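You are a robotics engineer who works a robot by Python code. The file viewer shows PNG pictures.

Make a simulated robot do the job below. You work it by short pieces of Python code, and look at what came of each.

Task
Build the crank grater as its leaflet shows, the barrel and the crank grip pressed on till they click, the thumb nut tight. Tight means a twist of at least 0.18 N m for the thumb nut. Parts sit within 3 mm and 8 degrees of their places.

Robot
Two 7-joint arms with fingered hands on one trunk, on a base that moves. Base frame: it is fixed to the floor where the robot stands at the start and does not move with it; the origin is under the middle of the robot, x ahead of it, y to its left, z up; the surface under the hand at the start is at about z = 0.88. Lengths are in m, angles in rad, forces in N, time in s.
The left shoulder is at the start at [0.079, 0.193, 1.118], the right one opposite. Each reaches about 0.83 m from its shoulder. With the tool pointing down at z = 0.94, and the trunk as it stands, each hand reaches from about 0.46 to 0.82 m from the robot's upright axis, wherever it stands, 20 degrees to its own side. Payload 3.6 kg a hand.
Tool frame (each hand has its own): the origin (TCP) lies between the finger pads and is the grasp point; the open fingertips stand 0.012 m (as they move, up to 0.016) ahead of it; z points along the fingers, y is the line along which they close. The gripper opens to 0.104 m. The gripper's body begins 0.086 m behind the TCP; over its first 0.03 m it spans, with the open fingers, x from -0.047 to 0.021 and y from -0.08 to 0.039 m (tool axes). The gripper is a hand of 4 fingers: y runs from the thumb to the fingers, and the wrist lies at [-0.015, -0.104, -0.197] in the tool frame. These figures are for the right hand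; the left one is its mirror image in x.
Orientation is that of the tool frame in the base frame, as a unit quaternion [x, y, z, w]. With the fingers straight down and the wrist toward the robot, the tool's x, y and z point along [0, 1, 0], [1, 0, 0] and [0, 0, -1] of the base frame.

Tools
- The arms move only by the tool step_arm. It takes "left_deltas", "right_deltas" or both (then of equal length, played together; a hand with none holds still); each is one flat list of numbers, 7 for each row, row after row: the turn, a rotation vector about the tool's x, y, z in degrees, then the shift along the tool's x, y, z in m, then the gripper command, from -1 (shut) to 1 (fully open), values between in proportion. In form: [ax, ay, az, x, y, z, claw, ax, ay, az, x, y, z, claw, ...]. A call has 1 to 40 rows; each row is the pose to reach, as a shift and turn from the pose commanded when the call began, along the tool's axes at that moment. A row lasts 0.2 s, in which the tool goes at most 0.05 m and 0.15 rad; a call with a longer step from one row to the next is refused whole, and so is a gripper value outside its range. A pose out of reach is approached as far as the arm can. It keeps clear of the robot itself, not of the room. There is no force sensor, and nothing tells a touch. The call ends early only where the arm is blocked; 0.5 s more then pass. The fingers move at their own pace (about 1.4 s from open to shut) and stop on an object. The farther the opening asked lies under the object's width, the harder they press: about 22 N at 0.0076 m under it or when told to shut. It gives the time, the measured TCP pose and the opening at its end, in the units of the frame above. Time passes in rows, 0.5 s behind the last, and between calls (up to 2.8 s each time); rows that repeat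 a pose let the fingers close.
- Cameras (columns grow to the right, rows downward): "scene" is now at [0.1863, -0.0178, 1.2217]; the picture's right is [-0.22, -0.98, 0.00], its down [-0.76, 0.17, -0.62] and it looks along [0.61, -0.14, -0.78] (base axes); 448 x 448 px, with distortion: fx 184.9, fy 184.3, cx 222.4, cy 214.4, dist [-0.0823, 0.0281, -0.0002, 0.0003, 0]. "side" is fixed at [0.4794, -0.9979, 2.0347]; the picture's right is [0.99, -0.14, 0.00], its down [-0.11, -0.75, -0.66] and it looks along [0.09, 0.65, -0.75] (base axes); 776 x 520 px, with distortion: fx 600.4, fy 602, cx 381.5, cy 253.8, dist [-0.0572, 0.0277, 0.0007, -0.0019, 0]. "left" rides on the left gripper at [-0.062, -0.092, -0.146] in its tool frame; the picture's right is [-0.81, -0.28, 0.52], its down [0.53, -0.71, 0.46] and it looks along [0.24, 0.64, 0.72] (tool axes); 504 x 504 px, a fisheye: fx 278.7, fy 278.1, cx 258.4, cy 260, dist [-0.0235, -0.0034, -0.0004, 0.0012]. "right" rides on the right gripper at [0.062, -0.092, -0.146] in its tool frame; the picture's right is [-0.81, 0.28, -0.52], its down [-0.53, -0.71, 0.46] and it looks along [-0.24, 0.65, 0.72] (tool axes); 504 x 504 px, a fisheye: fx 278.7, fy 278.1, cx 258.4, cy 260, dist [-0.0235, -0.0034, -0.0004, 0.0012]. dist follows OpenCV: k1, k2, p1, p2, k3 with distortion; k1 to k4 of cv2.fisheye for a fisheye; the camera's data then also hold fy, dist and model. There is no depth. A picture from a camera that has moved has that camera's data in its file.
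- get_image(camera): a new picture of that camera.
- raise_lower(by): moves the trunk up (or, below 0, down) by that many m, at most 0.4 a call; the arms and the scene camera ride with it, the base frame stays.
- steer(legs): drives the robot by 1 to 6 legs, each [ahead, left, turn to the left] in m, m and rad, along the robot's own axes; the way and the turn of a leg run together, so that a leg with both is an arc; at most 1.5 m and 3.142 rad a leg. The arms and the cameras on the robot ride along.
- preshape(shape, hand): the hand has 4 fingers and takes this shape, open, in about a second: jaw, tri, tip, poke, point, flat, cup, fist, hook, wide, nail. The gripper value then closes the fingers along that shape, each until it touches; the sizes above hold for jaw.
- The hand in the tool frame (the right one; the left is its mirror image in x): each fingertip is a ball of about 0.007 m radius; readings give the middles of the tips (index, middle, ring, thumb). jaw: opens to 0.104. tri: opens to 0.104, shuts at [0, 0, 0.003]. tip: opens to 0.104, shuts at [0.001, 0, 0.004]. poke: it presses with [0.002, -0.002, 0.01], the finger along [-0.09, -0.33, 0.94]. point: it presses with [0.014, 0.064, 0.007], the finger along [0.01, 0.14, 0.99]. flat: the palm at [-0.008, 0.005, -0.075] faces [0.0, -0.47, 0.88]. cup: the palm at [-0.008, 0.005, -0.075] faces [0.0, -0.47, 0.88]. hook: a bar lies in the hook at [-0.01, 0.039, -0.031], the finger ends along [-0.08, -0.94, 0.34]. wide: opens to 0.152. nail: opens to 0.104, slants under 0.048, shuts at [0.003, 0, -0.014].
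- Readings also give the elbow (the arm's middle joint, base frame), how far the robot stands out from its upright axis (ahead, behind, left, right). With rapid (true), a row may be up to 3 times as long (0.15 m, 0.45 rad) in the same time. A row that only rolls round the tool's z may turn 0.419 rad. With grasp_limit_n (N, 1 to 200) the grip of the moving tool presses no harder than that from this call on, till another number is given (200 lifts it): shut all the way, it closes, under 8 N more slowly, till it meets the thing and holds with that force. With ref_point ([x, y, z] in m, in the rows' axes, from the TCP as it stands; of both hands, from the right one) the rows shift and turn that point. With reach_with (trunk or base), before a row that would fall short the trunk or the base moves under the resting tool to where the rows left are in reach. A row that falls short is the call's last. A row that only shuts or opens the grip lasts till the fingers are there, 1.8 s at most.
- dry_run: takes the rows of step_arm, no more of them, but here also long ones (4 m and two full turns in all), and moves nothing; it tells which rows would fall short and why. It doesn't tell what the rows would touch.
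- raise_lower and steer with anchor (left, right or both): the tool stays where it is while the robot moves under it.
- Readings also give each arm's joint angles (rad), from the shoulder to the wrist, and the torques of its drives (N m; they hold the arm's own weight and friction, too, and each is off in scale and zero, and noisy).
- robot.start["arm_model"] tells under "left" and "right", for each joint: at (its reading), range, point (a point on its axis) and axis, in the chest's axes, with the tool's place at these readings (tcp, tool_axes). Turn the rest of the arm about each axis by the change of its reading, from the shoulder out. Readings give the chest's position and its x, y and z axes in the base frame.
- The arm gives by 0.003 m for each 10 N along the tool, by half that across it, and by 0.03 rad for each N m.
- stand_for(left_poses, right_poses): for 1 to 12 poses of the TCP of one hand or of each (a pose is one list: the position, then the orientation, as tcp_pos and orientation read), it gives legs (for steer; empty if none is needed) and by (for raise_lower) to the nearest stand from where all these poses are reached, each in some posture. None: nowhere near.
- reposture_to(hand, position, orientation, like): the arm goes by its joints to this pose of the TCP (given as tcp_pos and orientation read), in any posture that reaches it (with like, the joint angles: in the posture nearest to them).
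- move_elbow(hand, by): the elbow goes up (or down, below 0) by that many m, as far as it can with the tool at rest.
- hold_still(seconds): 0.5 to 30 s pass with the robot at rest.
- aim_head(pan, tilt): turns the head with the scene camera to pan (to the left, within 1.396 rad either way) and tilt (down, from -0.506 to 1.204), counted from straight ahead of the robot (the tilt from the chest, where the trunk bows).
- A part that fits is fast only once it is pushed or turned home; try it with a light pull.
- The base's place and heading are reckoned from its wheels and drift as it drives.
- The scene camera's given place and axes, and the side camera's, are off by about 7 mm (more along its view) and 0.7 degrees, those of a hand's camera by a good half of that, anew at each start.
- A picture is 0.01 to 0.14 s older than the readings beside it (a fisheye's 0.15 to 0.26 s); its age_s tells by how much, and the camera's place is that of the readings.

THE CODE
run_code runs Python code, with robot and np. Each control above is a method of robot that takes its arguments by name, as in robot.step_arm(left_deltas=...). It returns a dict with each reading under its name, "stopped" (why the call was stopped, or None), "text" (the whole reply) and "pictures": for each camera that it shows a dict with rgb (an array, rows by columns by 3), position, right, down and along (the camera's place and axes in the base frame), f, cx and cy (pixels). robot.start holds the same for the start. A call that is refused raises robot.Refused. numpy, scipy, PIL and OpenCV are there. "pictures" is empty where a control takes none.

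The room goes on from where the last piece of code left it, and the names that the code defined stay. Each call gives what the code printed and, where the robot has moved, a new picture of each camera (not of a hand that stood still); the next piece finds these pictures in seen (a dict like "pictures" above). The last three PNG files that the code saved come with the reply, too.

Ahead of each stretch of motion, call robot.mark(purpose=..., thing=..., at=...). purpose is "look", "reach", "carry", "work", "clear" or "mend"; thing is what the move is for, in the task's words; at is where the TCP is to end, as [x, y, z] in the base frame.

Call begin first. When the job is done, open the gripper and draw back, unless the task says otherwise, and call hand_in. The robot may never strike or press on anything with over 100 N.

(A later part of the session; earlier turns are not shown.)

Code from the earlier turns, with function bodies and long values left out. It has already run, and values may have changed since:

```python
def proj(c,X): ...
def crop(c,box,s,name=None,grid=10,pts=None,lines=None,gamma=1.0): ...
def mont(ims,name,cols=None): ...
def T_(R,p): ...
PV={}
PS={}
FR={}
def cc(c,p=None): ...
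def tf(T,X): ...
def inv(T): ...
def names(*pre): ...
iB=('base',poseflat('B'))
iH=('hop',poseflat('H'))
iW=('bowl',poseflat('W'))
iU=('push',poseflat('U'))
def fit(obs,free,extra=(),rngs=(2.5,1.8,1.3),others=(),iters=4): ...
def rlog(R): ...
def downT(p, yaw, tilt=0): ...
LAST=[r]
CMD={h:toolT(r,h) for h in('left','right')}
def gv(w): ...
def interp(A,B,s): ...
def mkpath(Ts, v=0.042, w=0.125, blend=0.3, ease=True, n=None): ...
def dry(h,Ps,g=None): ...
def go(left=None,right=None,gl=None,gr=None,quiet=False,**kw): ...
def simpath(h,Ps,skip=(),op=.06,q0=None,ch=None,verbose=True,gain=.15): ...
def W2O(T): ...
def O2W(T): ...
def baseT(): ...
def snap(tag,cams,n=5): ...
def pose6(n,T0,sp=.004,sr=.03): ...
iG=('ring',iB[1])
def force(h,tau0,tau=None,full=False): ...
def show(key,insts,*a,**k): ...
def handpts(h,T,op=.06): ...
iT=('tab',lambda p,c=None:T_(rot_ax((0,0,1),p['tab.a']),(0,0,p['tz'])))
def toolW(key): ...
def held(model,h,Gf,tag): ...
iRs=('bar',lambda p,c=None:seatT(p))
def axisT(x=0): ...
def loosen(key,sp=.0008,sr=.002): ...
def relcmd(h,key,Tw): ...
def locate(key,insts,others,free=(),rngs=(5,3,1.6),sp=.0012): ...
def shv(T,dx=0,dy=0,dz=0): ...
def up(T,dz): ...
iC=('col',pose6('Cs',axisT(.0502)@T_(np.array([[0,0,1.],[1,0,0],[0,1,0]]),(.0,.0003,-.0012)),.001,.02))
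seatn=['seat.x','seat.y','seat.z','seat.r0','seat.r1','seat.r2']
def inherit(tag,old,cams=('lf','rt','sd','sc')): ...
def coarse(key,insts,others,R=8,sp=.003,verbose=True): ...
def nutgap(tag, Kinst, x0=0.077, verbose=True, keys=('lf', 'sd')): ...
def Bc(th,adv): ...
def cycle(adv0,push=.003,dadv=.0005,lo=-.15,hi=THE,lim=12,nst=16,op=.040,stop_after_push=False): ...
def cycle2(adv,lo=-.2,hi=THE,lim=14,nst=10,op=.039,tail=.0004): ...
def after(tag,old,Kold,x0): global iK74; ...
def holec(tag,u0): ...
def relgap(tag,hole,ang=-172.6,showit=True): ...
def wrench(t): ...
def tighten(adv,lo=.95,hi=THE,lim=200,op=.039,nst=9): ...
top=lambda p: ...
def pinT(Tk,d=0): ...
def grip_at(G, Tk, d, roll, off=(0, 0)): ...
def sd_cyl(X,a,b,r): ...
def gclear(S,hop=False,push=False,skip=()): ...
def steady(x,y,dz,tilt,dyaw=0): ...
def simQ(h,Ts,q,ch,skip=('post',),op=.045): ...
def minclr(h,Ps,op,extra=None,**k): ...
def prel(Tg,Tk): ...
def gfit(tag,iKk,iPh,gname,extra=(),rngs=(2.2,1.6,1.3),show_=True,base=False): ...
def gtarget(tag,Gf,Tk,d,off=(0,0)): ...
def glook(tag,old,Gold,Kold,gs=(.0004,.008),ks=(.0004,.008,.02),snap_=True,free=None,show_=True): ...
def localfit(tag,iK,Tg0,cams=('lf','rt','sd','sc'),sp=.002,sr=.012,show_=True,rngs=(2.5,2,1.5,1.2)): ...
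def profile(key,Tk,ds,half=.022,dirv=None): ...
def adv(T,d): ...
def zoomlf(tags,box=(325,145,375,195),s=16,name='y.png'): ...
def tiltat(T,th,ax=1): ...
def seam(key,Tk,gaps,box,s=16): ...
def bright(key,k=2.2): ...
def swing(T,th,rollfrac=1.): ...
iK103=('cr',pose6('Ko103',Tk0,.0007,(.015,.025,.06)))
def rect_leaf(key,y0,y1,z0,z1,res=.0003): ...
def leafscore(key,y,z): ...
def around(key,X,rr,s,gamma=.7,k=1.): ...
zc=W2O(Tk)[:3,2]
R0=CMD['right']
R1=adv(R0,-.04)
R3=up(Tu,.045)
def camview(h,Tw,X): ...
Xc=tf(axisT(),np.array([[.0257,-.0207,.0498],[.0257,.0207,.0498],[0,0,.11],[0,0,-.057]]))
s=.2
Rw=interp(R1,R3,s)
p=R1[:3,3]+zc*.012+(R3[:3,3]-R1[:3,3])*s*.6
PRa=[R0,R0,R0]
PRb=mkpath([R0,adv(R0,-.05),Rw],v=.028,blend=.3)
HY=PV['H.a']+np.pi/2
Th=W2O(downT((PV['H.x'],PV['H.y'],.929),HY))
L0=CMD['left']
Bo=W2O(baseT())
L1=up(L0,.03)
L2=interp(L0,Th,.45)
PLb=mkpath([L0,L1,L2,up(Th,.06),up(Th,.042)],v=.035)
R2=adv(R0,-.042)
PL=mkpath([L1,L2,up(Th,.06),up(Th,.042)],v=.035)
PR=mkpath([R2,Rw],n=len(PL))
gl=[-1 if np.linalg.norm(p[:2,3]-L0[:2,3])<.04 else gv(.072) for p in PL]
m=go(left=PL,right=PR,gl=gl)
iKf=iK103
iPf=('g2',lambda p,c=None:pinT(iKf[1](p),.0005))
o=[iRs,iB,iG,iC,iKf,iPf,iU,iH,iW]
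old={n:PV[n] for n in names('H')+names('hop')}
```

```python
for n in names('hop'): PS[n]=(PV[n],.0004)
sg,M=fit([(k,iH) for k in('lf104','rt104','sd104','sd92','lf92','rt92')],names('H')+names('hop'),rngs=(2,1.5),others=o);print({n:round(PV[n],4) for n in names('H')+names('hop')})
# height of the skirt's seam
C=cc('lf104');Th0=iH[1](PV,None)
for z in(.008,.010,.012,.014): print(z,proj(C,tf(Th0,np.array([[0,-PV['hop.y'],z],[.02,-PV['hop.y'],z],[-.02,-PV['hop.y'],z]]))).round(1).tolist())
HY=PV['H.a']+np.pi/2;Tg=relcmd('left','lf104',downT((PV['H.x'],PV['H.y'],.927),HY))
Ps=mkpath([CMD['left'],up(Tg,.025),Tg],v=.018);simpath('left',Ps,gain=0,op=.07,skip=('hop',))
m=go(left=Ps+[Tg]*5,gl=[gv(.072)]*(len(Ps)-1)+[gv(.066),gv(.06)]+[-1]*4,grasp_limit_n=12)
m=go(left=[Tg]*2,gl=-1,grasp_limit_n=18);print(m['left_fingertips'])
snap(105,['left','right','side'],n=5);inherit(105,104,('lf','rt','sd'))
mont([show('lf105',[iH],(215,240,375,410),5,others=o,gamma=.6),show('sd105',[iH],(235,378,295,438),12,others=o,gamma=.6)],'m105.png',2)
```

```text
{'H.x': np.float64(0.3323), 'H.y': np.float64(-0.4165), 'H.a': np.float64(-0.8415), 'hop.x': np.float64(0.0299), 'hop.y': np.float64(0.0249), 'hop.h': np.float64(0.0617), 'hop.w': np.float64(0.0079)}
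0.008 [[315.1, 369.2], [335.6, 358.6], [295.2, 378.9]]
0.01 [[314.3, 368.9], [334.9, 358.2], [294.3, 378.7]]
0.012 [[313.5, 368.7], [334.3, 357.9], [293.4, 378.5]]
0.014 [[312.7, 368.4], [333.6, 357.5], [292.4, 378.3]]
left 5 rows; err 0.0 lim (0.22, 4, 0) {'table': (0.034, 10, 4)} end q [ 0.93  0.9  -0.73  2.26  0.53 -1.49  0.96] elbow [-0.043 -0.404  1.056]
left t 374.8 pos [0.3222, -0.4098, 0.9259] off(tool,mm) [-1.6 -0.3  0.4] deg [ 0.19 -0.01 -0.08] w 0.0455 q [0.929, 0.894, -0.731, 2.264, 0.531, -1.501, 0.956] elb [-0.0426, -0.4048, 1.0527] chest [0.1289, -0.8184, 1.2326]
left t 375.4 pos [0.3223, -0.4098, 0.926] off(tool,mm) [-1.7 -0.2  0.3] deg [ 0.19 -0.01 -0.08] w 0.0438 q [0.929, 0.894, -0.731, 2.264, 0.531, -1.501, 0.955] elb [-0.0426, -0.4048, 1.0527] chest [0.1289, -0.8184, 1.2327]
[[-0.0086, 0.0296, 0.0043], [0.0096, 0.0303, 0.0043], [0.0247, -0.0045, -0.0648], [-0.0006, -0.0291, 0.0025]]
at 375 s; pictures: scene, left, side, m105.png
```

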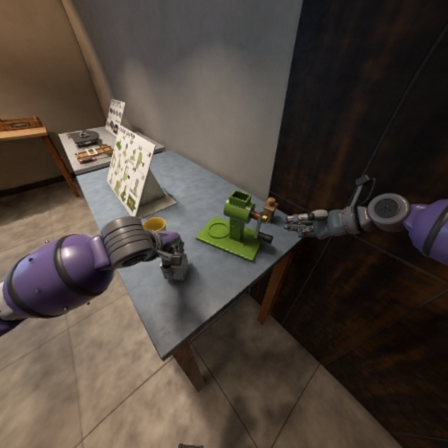

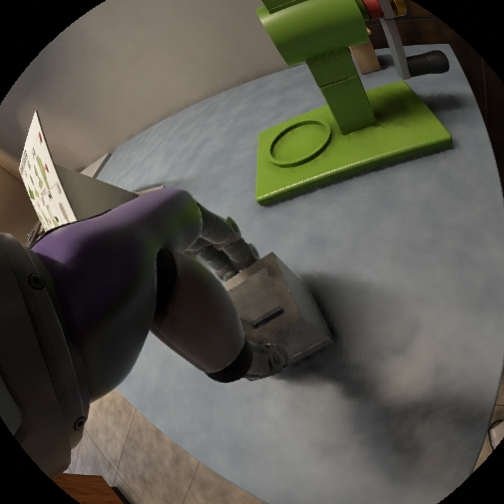

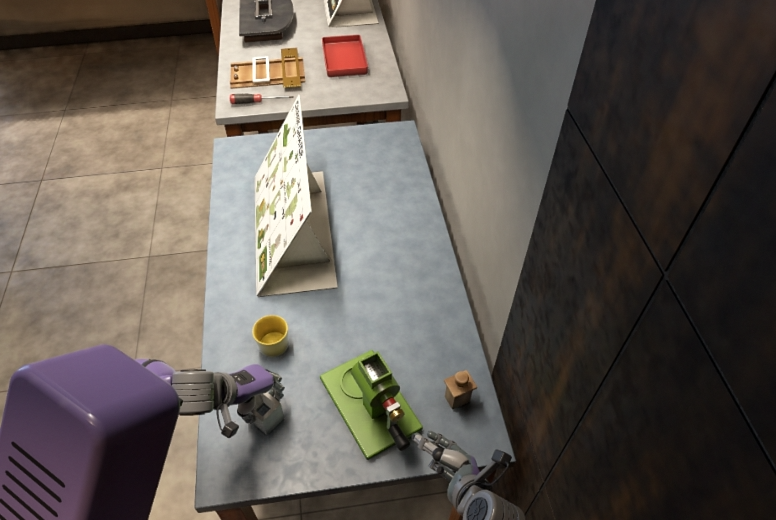

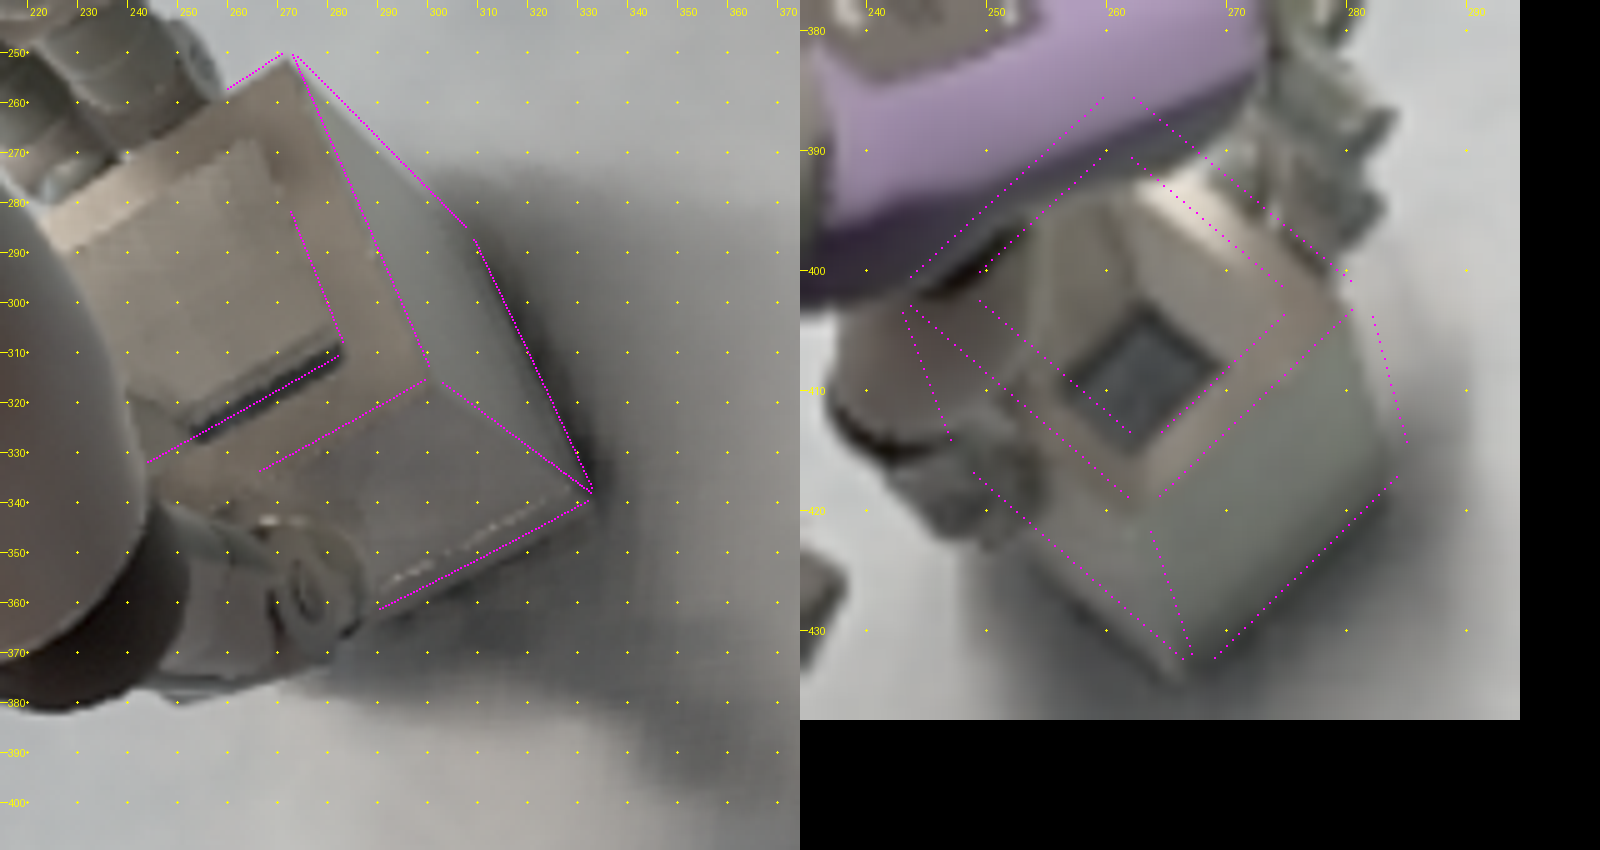

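```python
coarse('lf105',[iB],o);locate('lf105',[iRs,iB,iG,iT,iKf],o,rngs=(3,2,1.5),sp=.003)
G0=inv(toolW('lf105'))@iH[1](PV,None);GH5=pose6('GH105',G0,.003,(.02,.02,.03));iHh=held('hop','left',GH5,105)
HMASK=[[(215,225),(250,228),(260,245),(262,259),(224,283),(240,320),(246,338),(275,340),(288,352),(290,385),(215,385)]]
FR['lf105']['mask']=FR['lf105']['mask'][:1]+HMASK
fit([('lf105',iHh),('sd105',iHh),('rt105',iHh)],names('GH105'),rngs=(3,2.2,1.5),others=[iHh]);print(GH5(PV).round(4))
CT=PV['bar.ct']-PV['bar.H']
def chuteT(dz=0): return axisT(0)@T_(np.eye(3),(0,0,CT+dz))
Tw=chuteT(.012)@inv(GH5(PV));print(Tw.round(3))
Tc=W2O(Tw);L0=CMD['left'];La=up(L0,.11);Lb=interp(L0,Tc,.45);Lb[2,3]=Tc[2,3]+.022
Ps=[up(L0,.006)]+mkpath([up(L0,.006),La,Lb,up(Tc,.016),Tc],v=.04)
simpath('left',Ps,gain=0,op=.05,skip=('hop','post'))
ex=[(sx*.024,sy*.019,.041,.0085) for sx in(-1,1) for sy in(-1,1)]+[(0,sy*.019,.041,.007) for sy in(-1,1)];print(minclr('left',Ps,.05,ex))
if dry('left',Ps):
    robot.mark(purpose='carry',thing='hopper',at=[float(v) for v in (chuteT(-.017)@inv(GH5(PV)))[:3,3].round(3)])
    m=go(left=Ps);snap(106,['left','right','scene','side'],n=7)
```

```text
lf105 coarse [ 0.108 -0.5   -1.25 ]
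[[-0.9999  0.0146 -0.0071 -0.0007]
 [ 0.0147  0.9997 -0.0197  0.0037]
 [ 0.0068 -0.0198 -0.9998  0.0452]
 [ 0.      0.      0.      1.    ]]
[[-0.353  0.935 -0.029  0.552]
 [ 0.935  0.353  0.025 -0.443]
 [ 0.034 -0.018 -0.999  1.123]
 [ 0.     0.     0.     1.   ]]
left 13 rows; err 0.0 lim (0.1, 6, 7) {'table': (0.04, 10, 0)} end q [ 1.71  0.26 -0.84  1.49  0.83 -1.66  0.49] elbow [ 0.205 -0.418  1.166]
[(0.006, 'chute', 15, 12), (0.017, 'chute', 15, 11), (0.024, 'chute', 15, 10)]
dry: every row is in reach
left t 378.5 pos [0.5447, -0.4417, 1.1247] off(tool,mm) [-2.5  1.7 -1.6] deg [0.17 0.16 0.27] w 0.0433 q [1.792, 0.3, -0.963, 1.48, 0.923, -1.597, 0.548] elb [0.201, -0.4095, 1.1872] chest [0.1289, -0.8183, 1.2323]
at 378 s; pictures: scene, left, side
```

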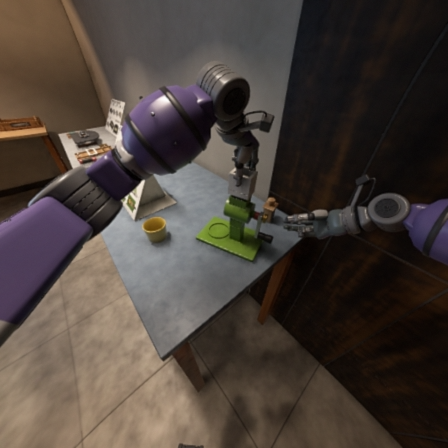

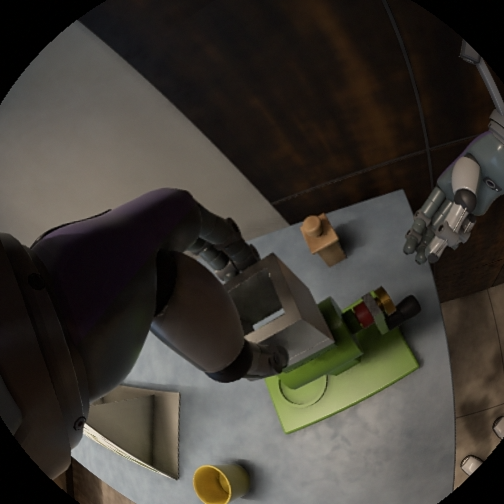

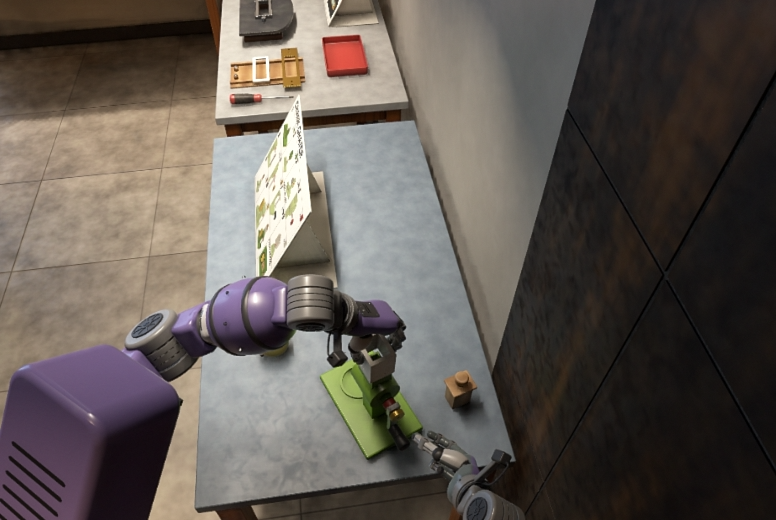

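```python
def hrel(T):
    D=inv(chuteT())@T;r_=np.degrees(rlog(D[:3,:3]));return 'off',(D[:3,3]*1e3).round(2),'rot',r_.round(2)
def hlook(tag,old,Gold,gs=(.0012,.02),snap_=True,show_=True,free=None,rngs=(2.5,1.8,1.3)):
    if snap_: snap(tag,['left','right','scene','side'],n=7)
    inherit(tag,old,('rt','sd','sc'))
    if free is None:
        Gf=pose6(f'GH{tag}',Gold(PV),*gs);ih=held('hop','left',Gf,tag);FR[f'lf{tag}']['mask']=FR[f'lf{tag}']['mask'][:1]+HMASK
    else: Gf=pose6(f'GH{tag}',free,*gs);ih=('hop',Gf)
    o=[iRs,iB,iG,iC,iKf,iPf,iU,iW,ih];k=f'lf{tag}'
    coarse(k,[iB,iU,iW],o,verbose=False);locate(k,[iRs,iB,iG,iT,iU,iW,iKf],o,rngs=(2.5,2,1.5),sp=.003);locate(f'rt{tag}',[iB,iT,iU,iRs],o,rngs=(2.5,2,1.5),sp=.003)
    fit([(c+str(tag),ih) for c in('lf','rt','sd','sc')],names(f'GH{tag}'),rngs=(4,3,2),others=o)
    obs=[];fr=[]
    for c in('lf','rt','sd','sc'):
        k=c+str(tag);loosen(k,.0025 if c in('lf','rt') else .0007,.0025 if c in('lf','rt') else .0008);fr+=names(k);obs+=[(k,i) for i in(iRs,iB,ih,iU,iT)]
    for n in seatn: PS[n]=(PV[n],.0003 if n[5]!='r' else .008)
    sg,M=fit(obs,fr+seatn+names(f'GH{tag}'),rngs=rngs,others=o);print(hrel(ih[1](PV)),'seat',[round(PV[n],4) for n in seatn])
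    if free is None: print(' G',Gf(PV)[:3,3].round(4),np.degrees(Gf(PV)[:2,2]).round(2))
    if show_: hshow(tag,ih,o)
    return Gf,ih,o
def hshow(tag,ih,o,z=.012,I_=None):
    ims=[];X=chuteT(z)[None,:3,3]
    for k,rr,s in((f'lf{tag}',66,5),(f'rt{tag}',66,5),(f'sd{tag}',33,10),(f'sc{tag}',22,15)):
        u=proj(cc(k),X)[0];bx=(u[0]-rr,u[1]-rr,u[0]+rr,u[1]+rr);ims.append(show(k,I_ or [ih,iRs],bx,s,others=o,gamma=.5))
    mont(ims,f'm{tag}.png',2)
GH6,iH6,o=hlook(106,104,GH5,snap_=False)
```

```text
('off', array([ 1.22,  1.21, 12.05]), 'rot', array([-1.09, -0.33, -0.11])) seat [np.float64(-0.0005), np.float64(-0.0004), np.float64(0.0791), np.float64(0.0023), np.float64(0.0453), np.float64(0.0048)]
 G [-0.0004  0.0033  0.0465] [-0.15 -0.3 ]
at 378 s; pictures: m106.png
```

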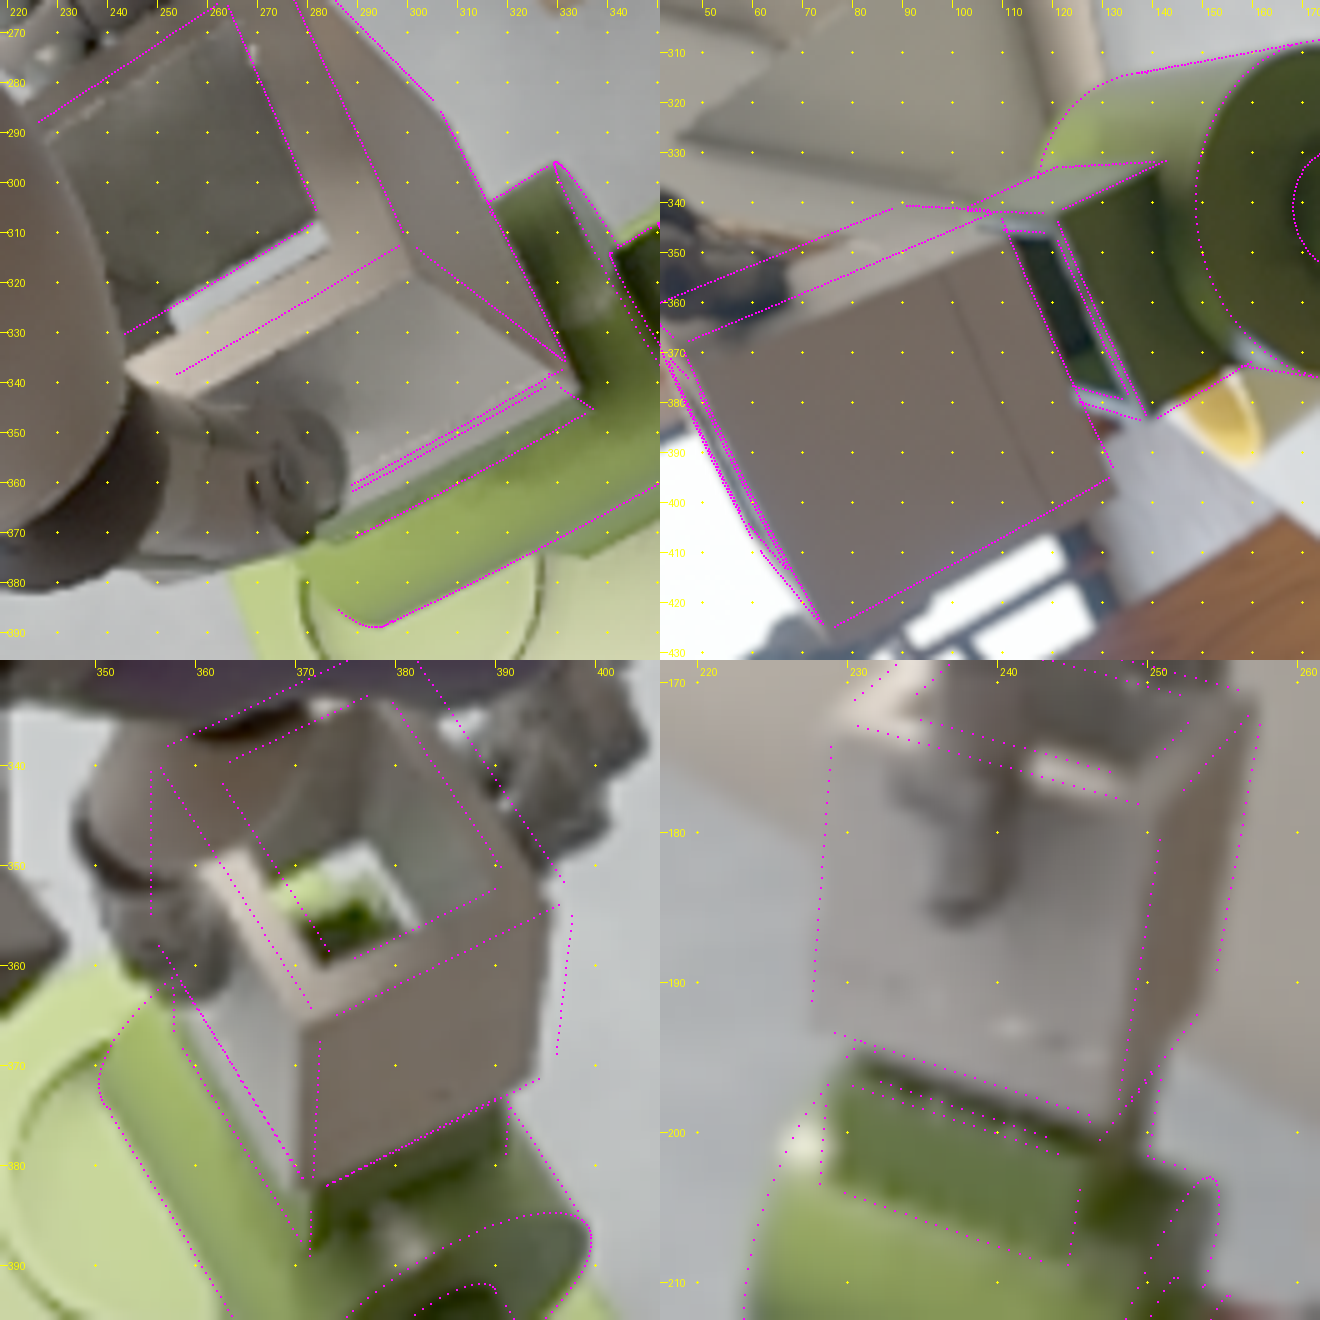

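```python
Gi=GH6(PV).copy();Gi[1,3]=-.0003
GH6,iH6,o=hlook(106,104,lambda p:Gi,snap_=False)
```

```text
('off', array([ 1.21, -2.51, 12.27]), 'rot', array([-1.58, -0.44, -1.17])) seat [np.float64(-0.0005), np.float64(-0.0004), np.float64(0.0791), np.float64(0.003), np.float64(0.0461), np.float64(0.0059)]
 G [-0.0005 -0.0005  0.0465] [-0.08  0.12]
at 378 s; pictures: m106.png
```

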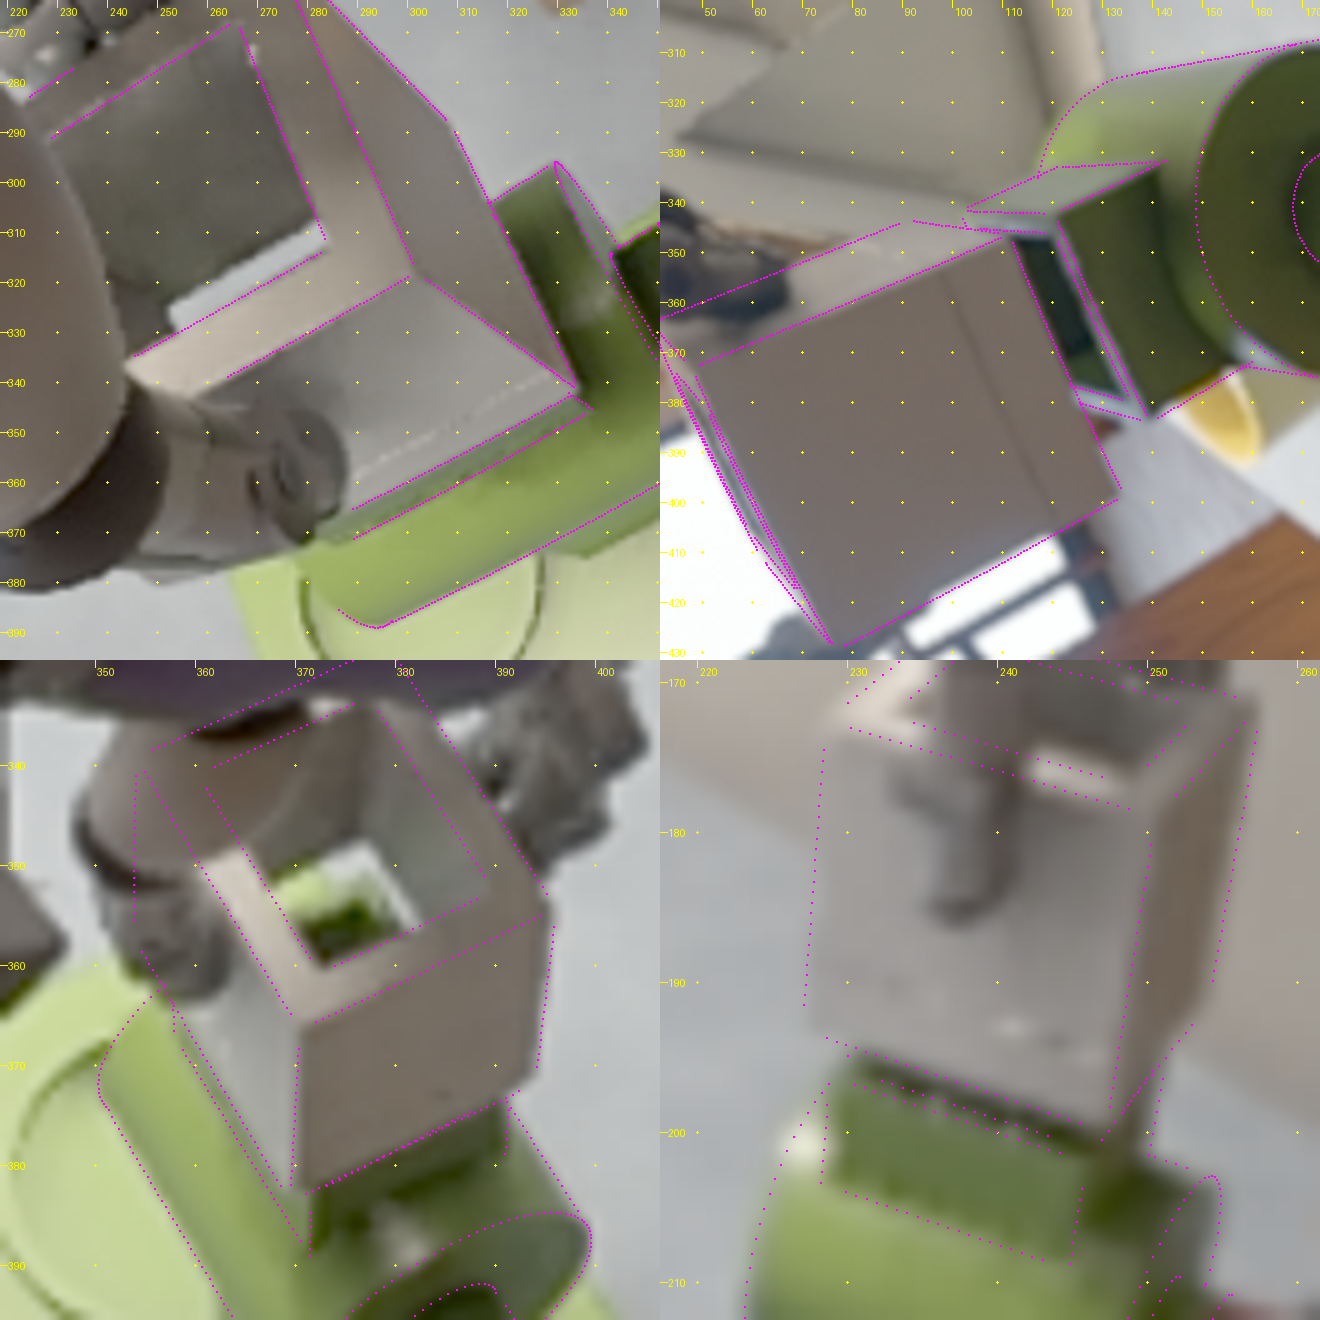

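View /workdir/runs/start0/m106.png

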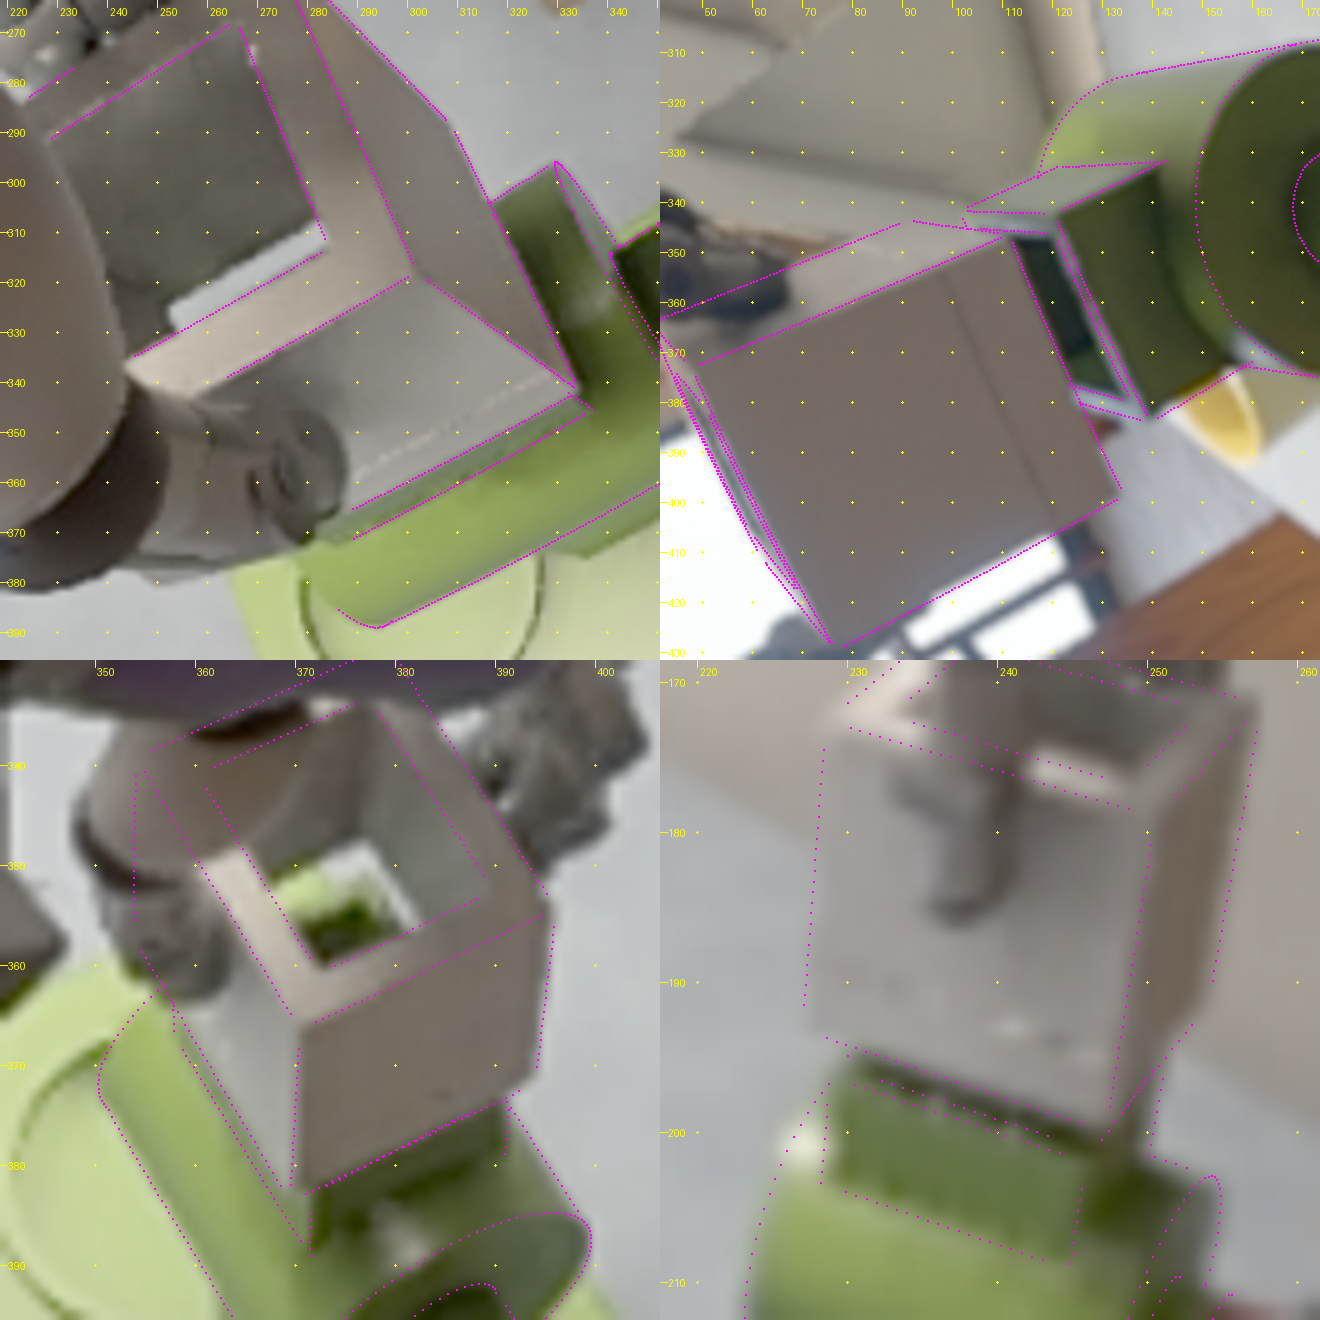

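```python
Tc=relcmd('left','lf106',chuteT(.003)@inv(GH6(PV)))
m=go(left=mkpath([CMD['left'],Tc],n=4))
GH7,iH7,o=hlook(107,106,GH6,gs=(.0005,.008))
```

```text
left t 379.5 pos [0.5452, -0.4405, 1.1156] off(tool,mm) [-2.8  1.3 -1.7] deg [-0.02  0.14  0.01] w 0.0432 q [1.763, 0.318, -0.974, 1.525, 0.878, -1.574, 0.585] elb [0.1935, -0.4096, 1.1796] chest [0.129, -0.8183, 1.2323]
('off', array([-0.03, -0.2 ,  1.97]), 'rot', array([ 0.3 , -0.18,  0.06])) seat [np.float64(-0.0004), np.float64(-0.0004), np.float64(0.0792), np.float64(0.0023), np.float64(0.0471), np.float64(0.0053)]
 G [-0.0006 -0.0005  0.0465] [-0.06  0.05]
at 380 s; pictures: scene, left, side, m107.png
```

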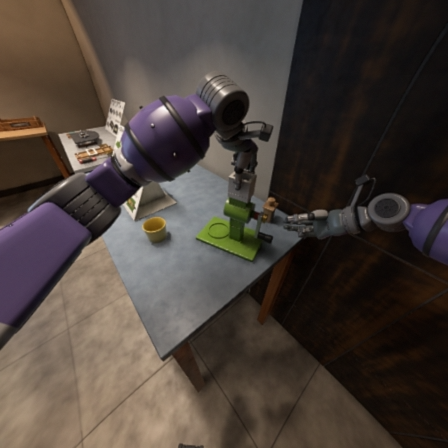

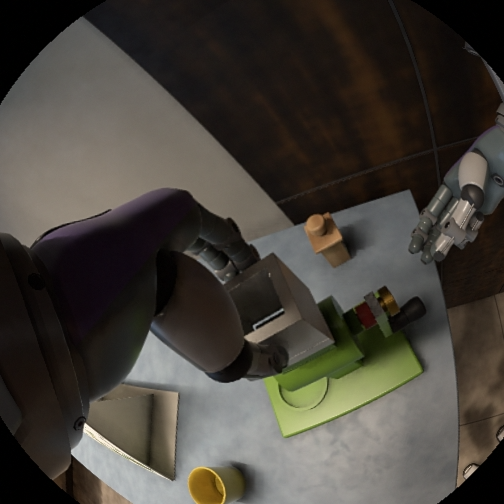

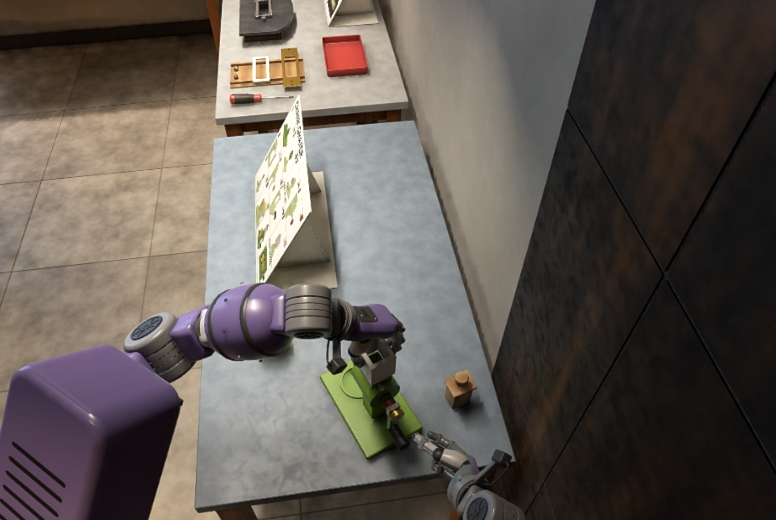

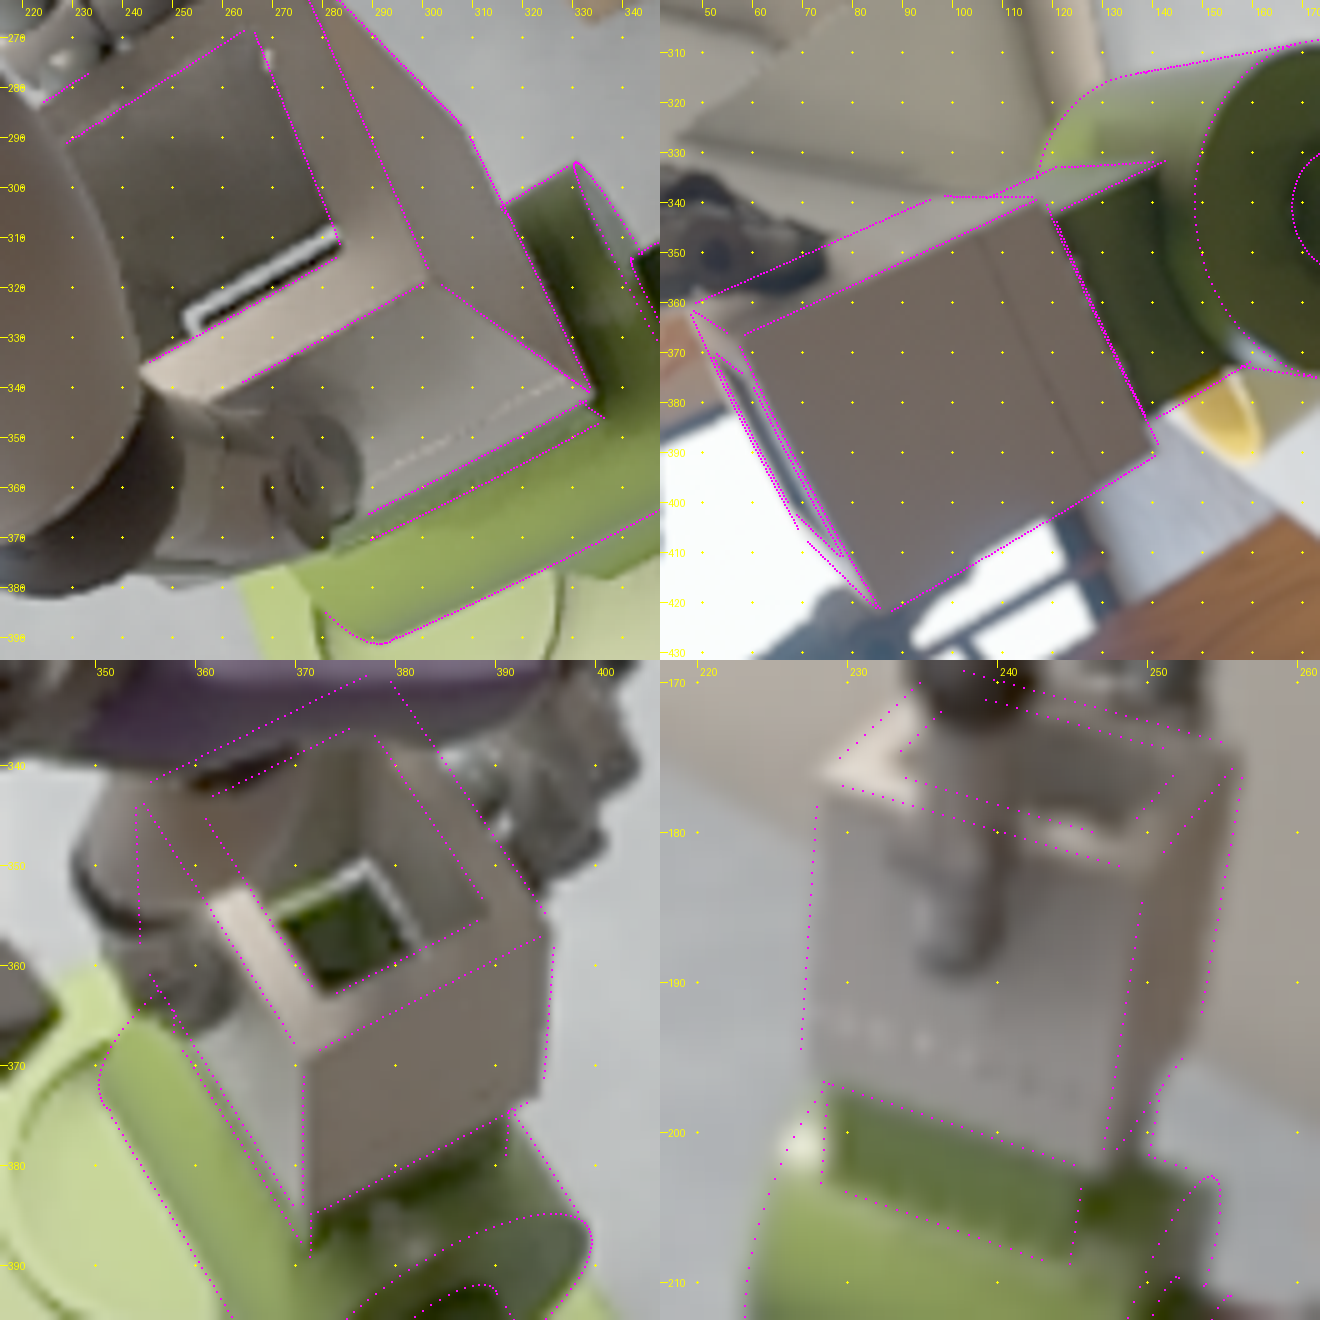

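View /workdir/runs/start0/m107.png

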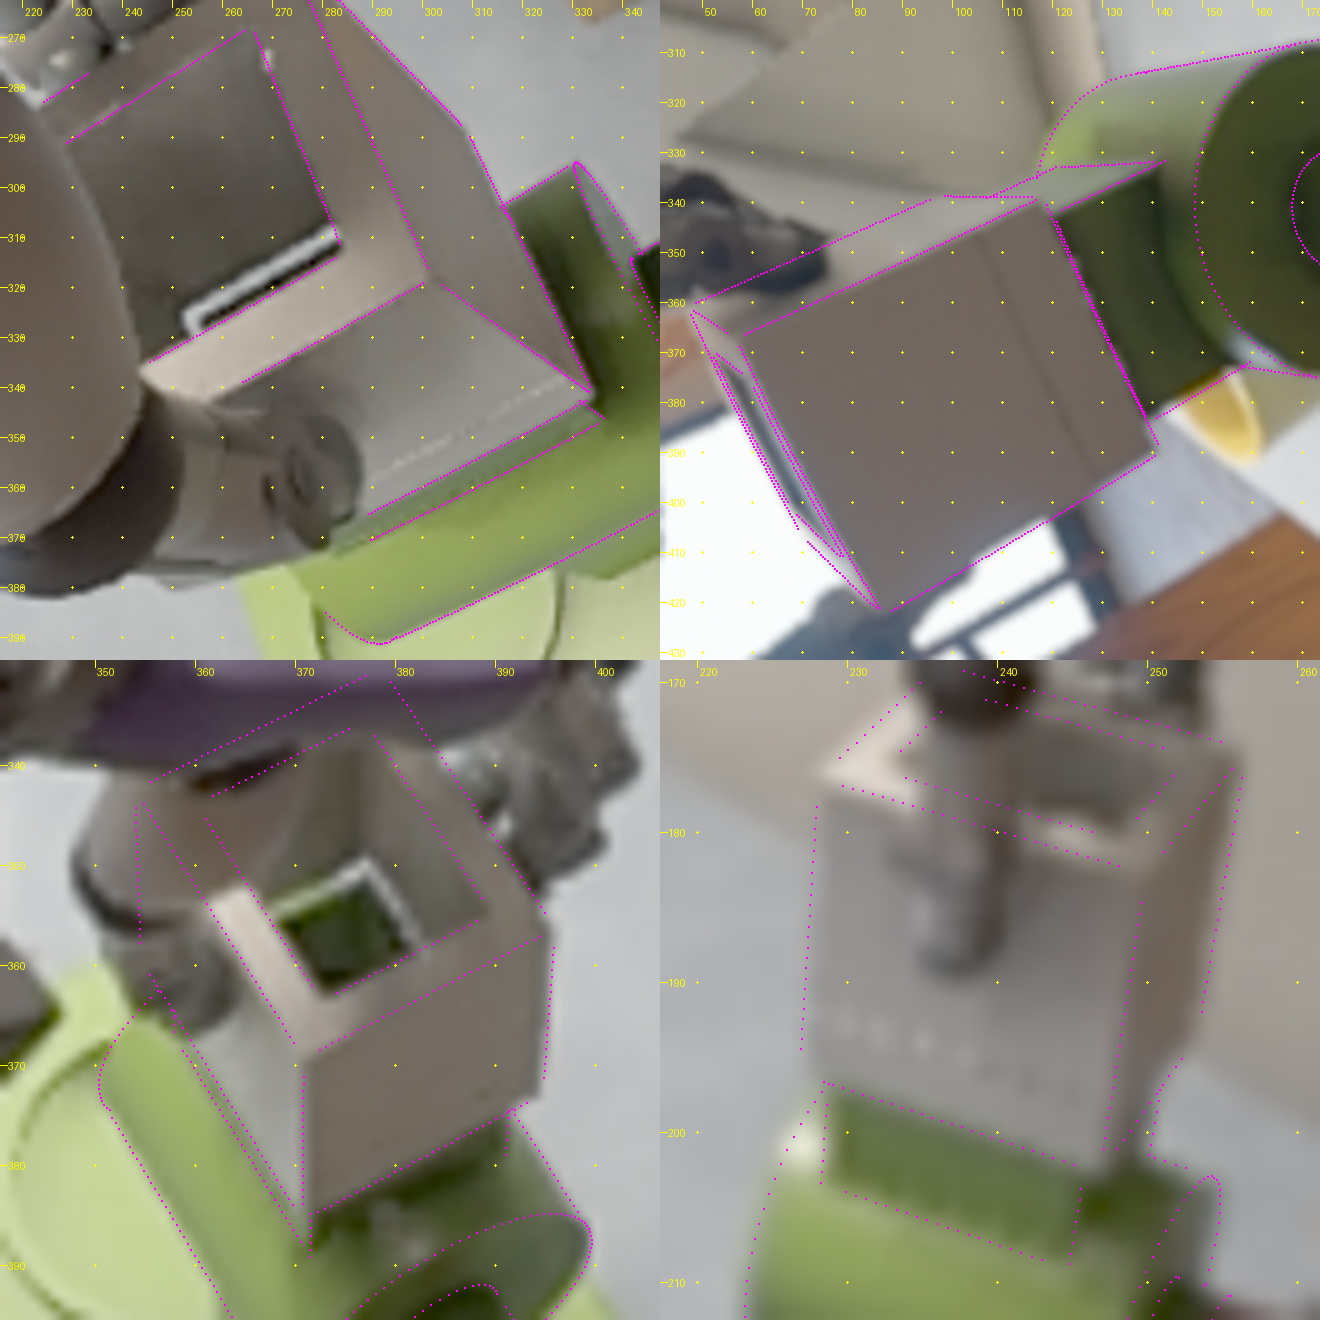

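```python
tauH0=np.array(LAST[0]['left_joint torques']);H7=CMD['left'].copy()
Ps=[shv(H7,0,.0002,-d) for d in(.0012,.003,.0055,.008)]
m=go(left=Ps);print(force('left',tauH0))
GH8,iH8,o=hlook(108,107,GH7,gs=(.0008,.02))
```

```text
left t 380.6 pos [0.5448, -0.4392, 1.1087] off(tool,mm) [-1.8  1.2 -2.7] deg [-0.06  0.3   0.17] w 0.0429 q [1.765, 0.328, -0.998, 1.524, 0.887, -1.553, 0.592] elb [0.1898, -0.402, 1.1763] chest [0.1288, -0.8186, 1.2322]
[ 1.37  1.38 -4.1  -0.07  0.07 -0.08]
('off', array([-0.41,  0.05, -3.05]), 'rot', array([0.09, 5.3 , 0.66])) seat [np.float64(-0.0006), np.float64(-0.0005), np.float64(0.0793), np.float64(0.0019), np.float64(0.0257), np.float64(0.0062)]
 G [ 0.0019 -0.0007  0.0459] [-4.08  0.39]
at 381 s; pictures: scene, left, side, m108.png
```

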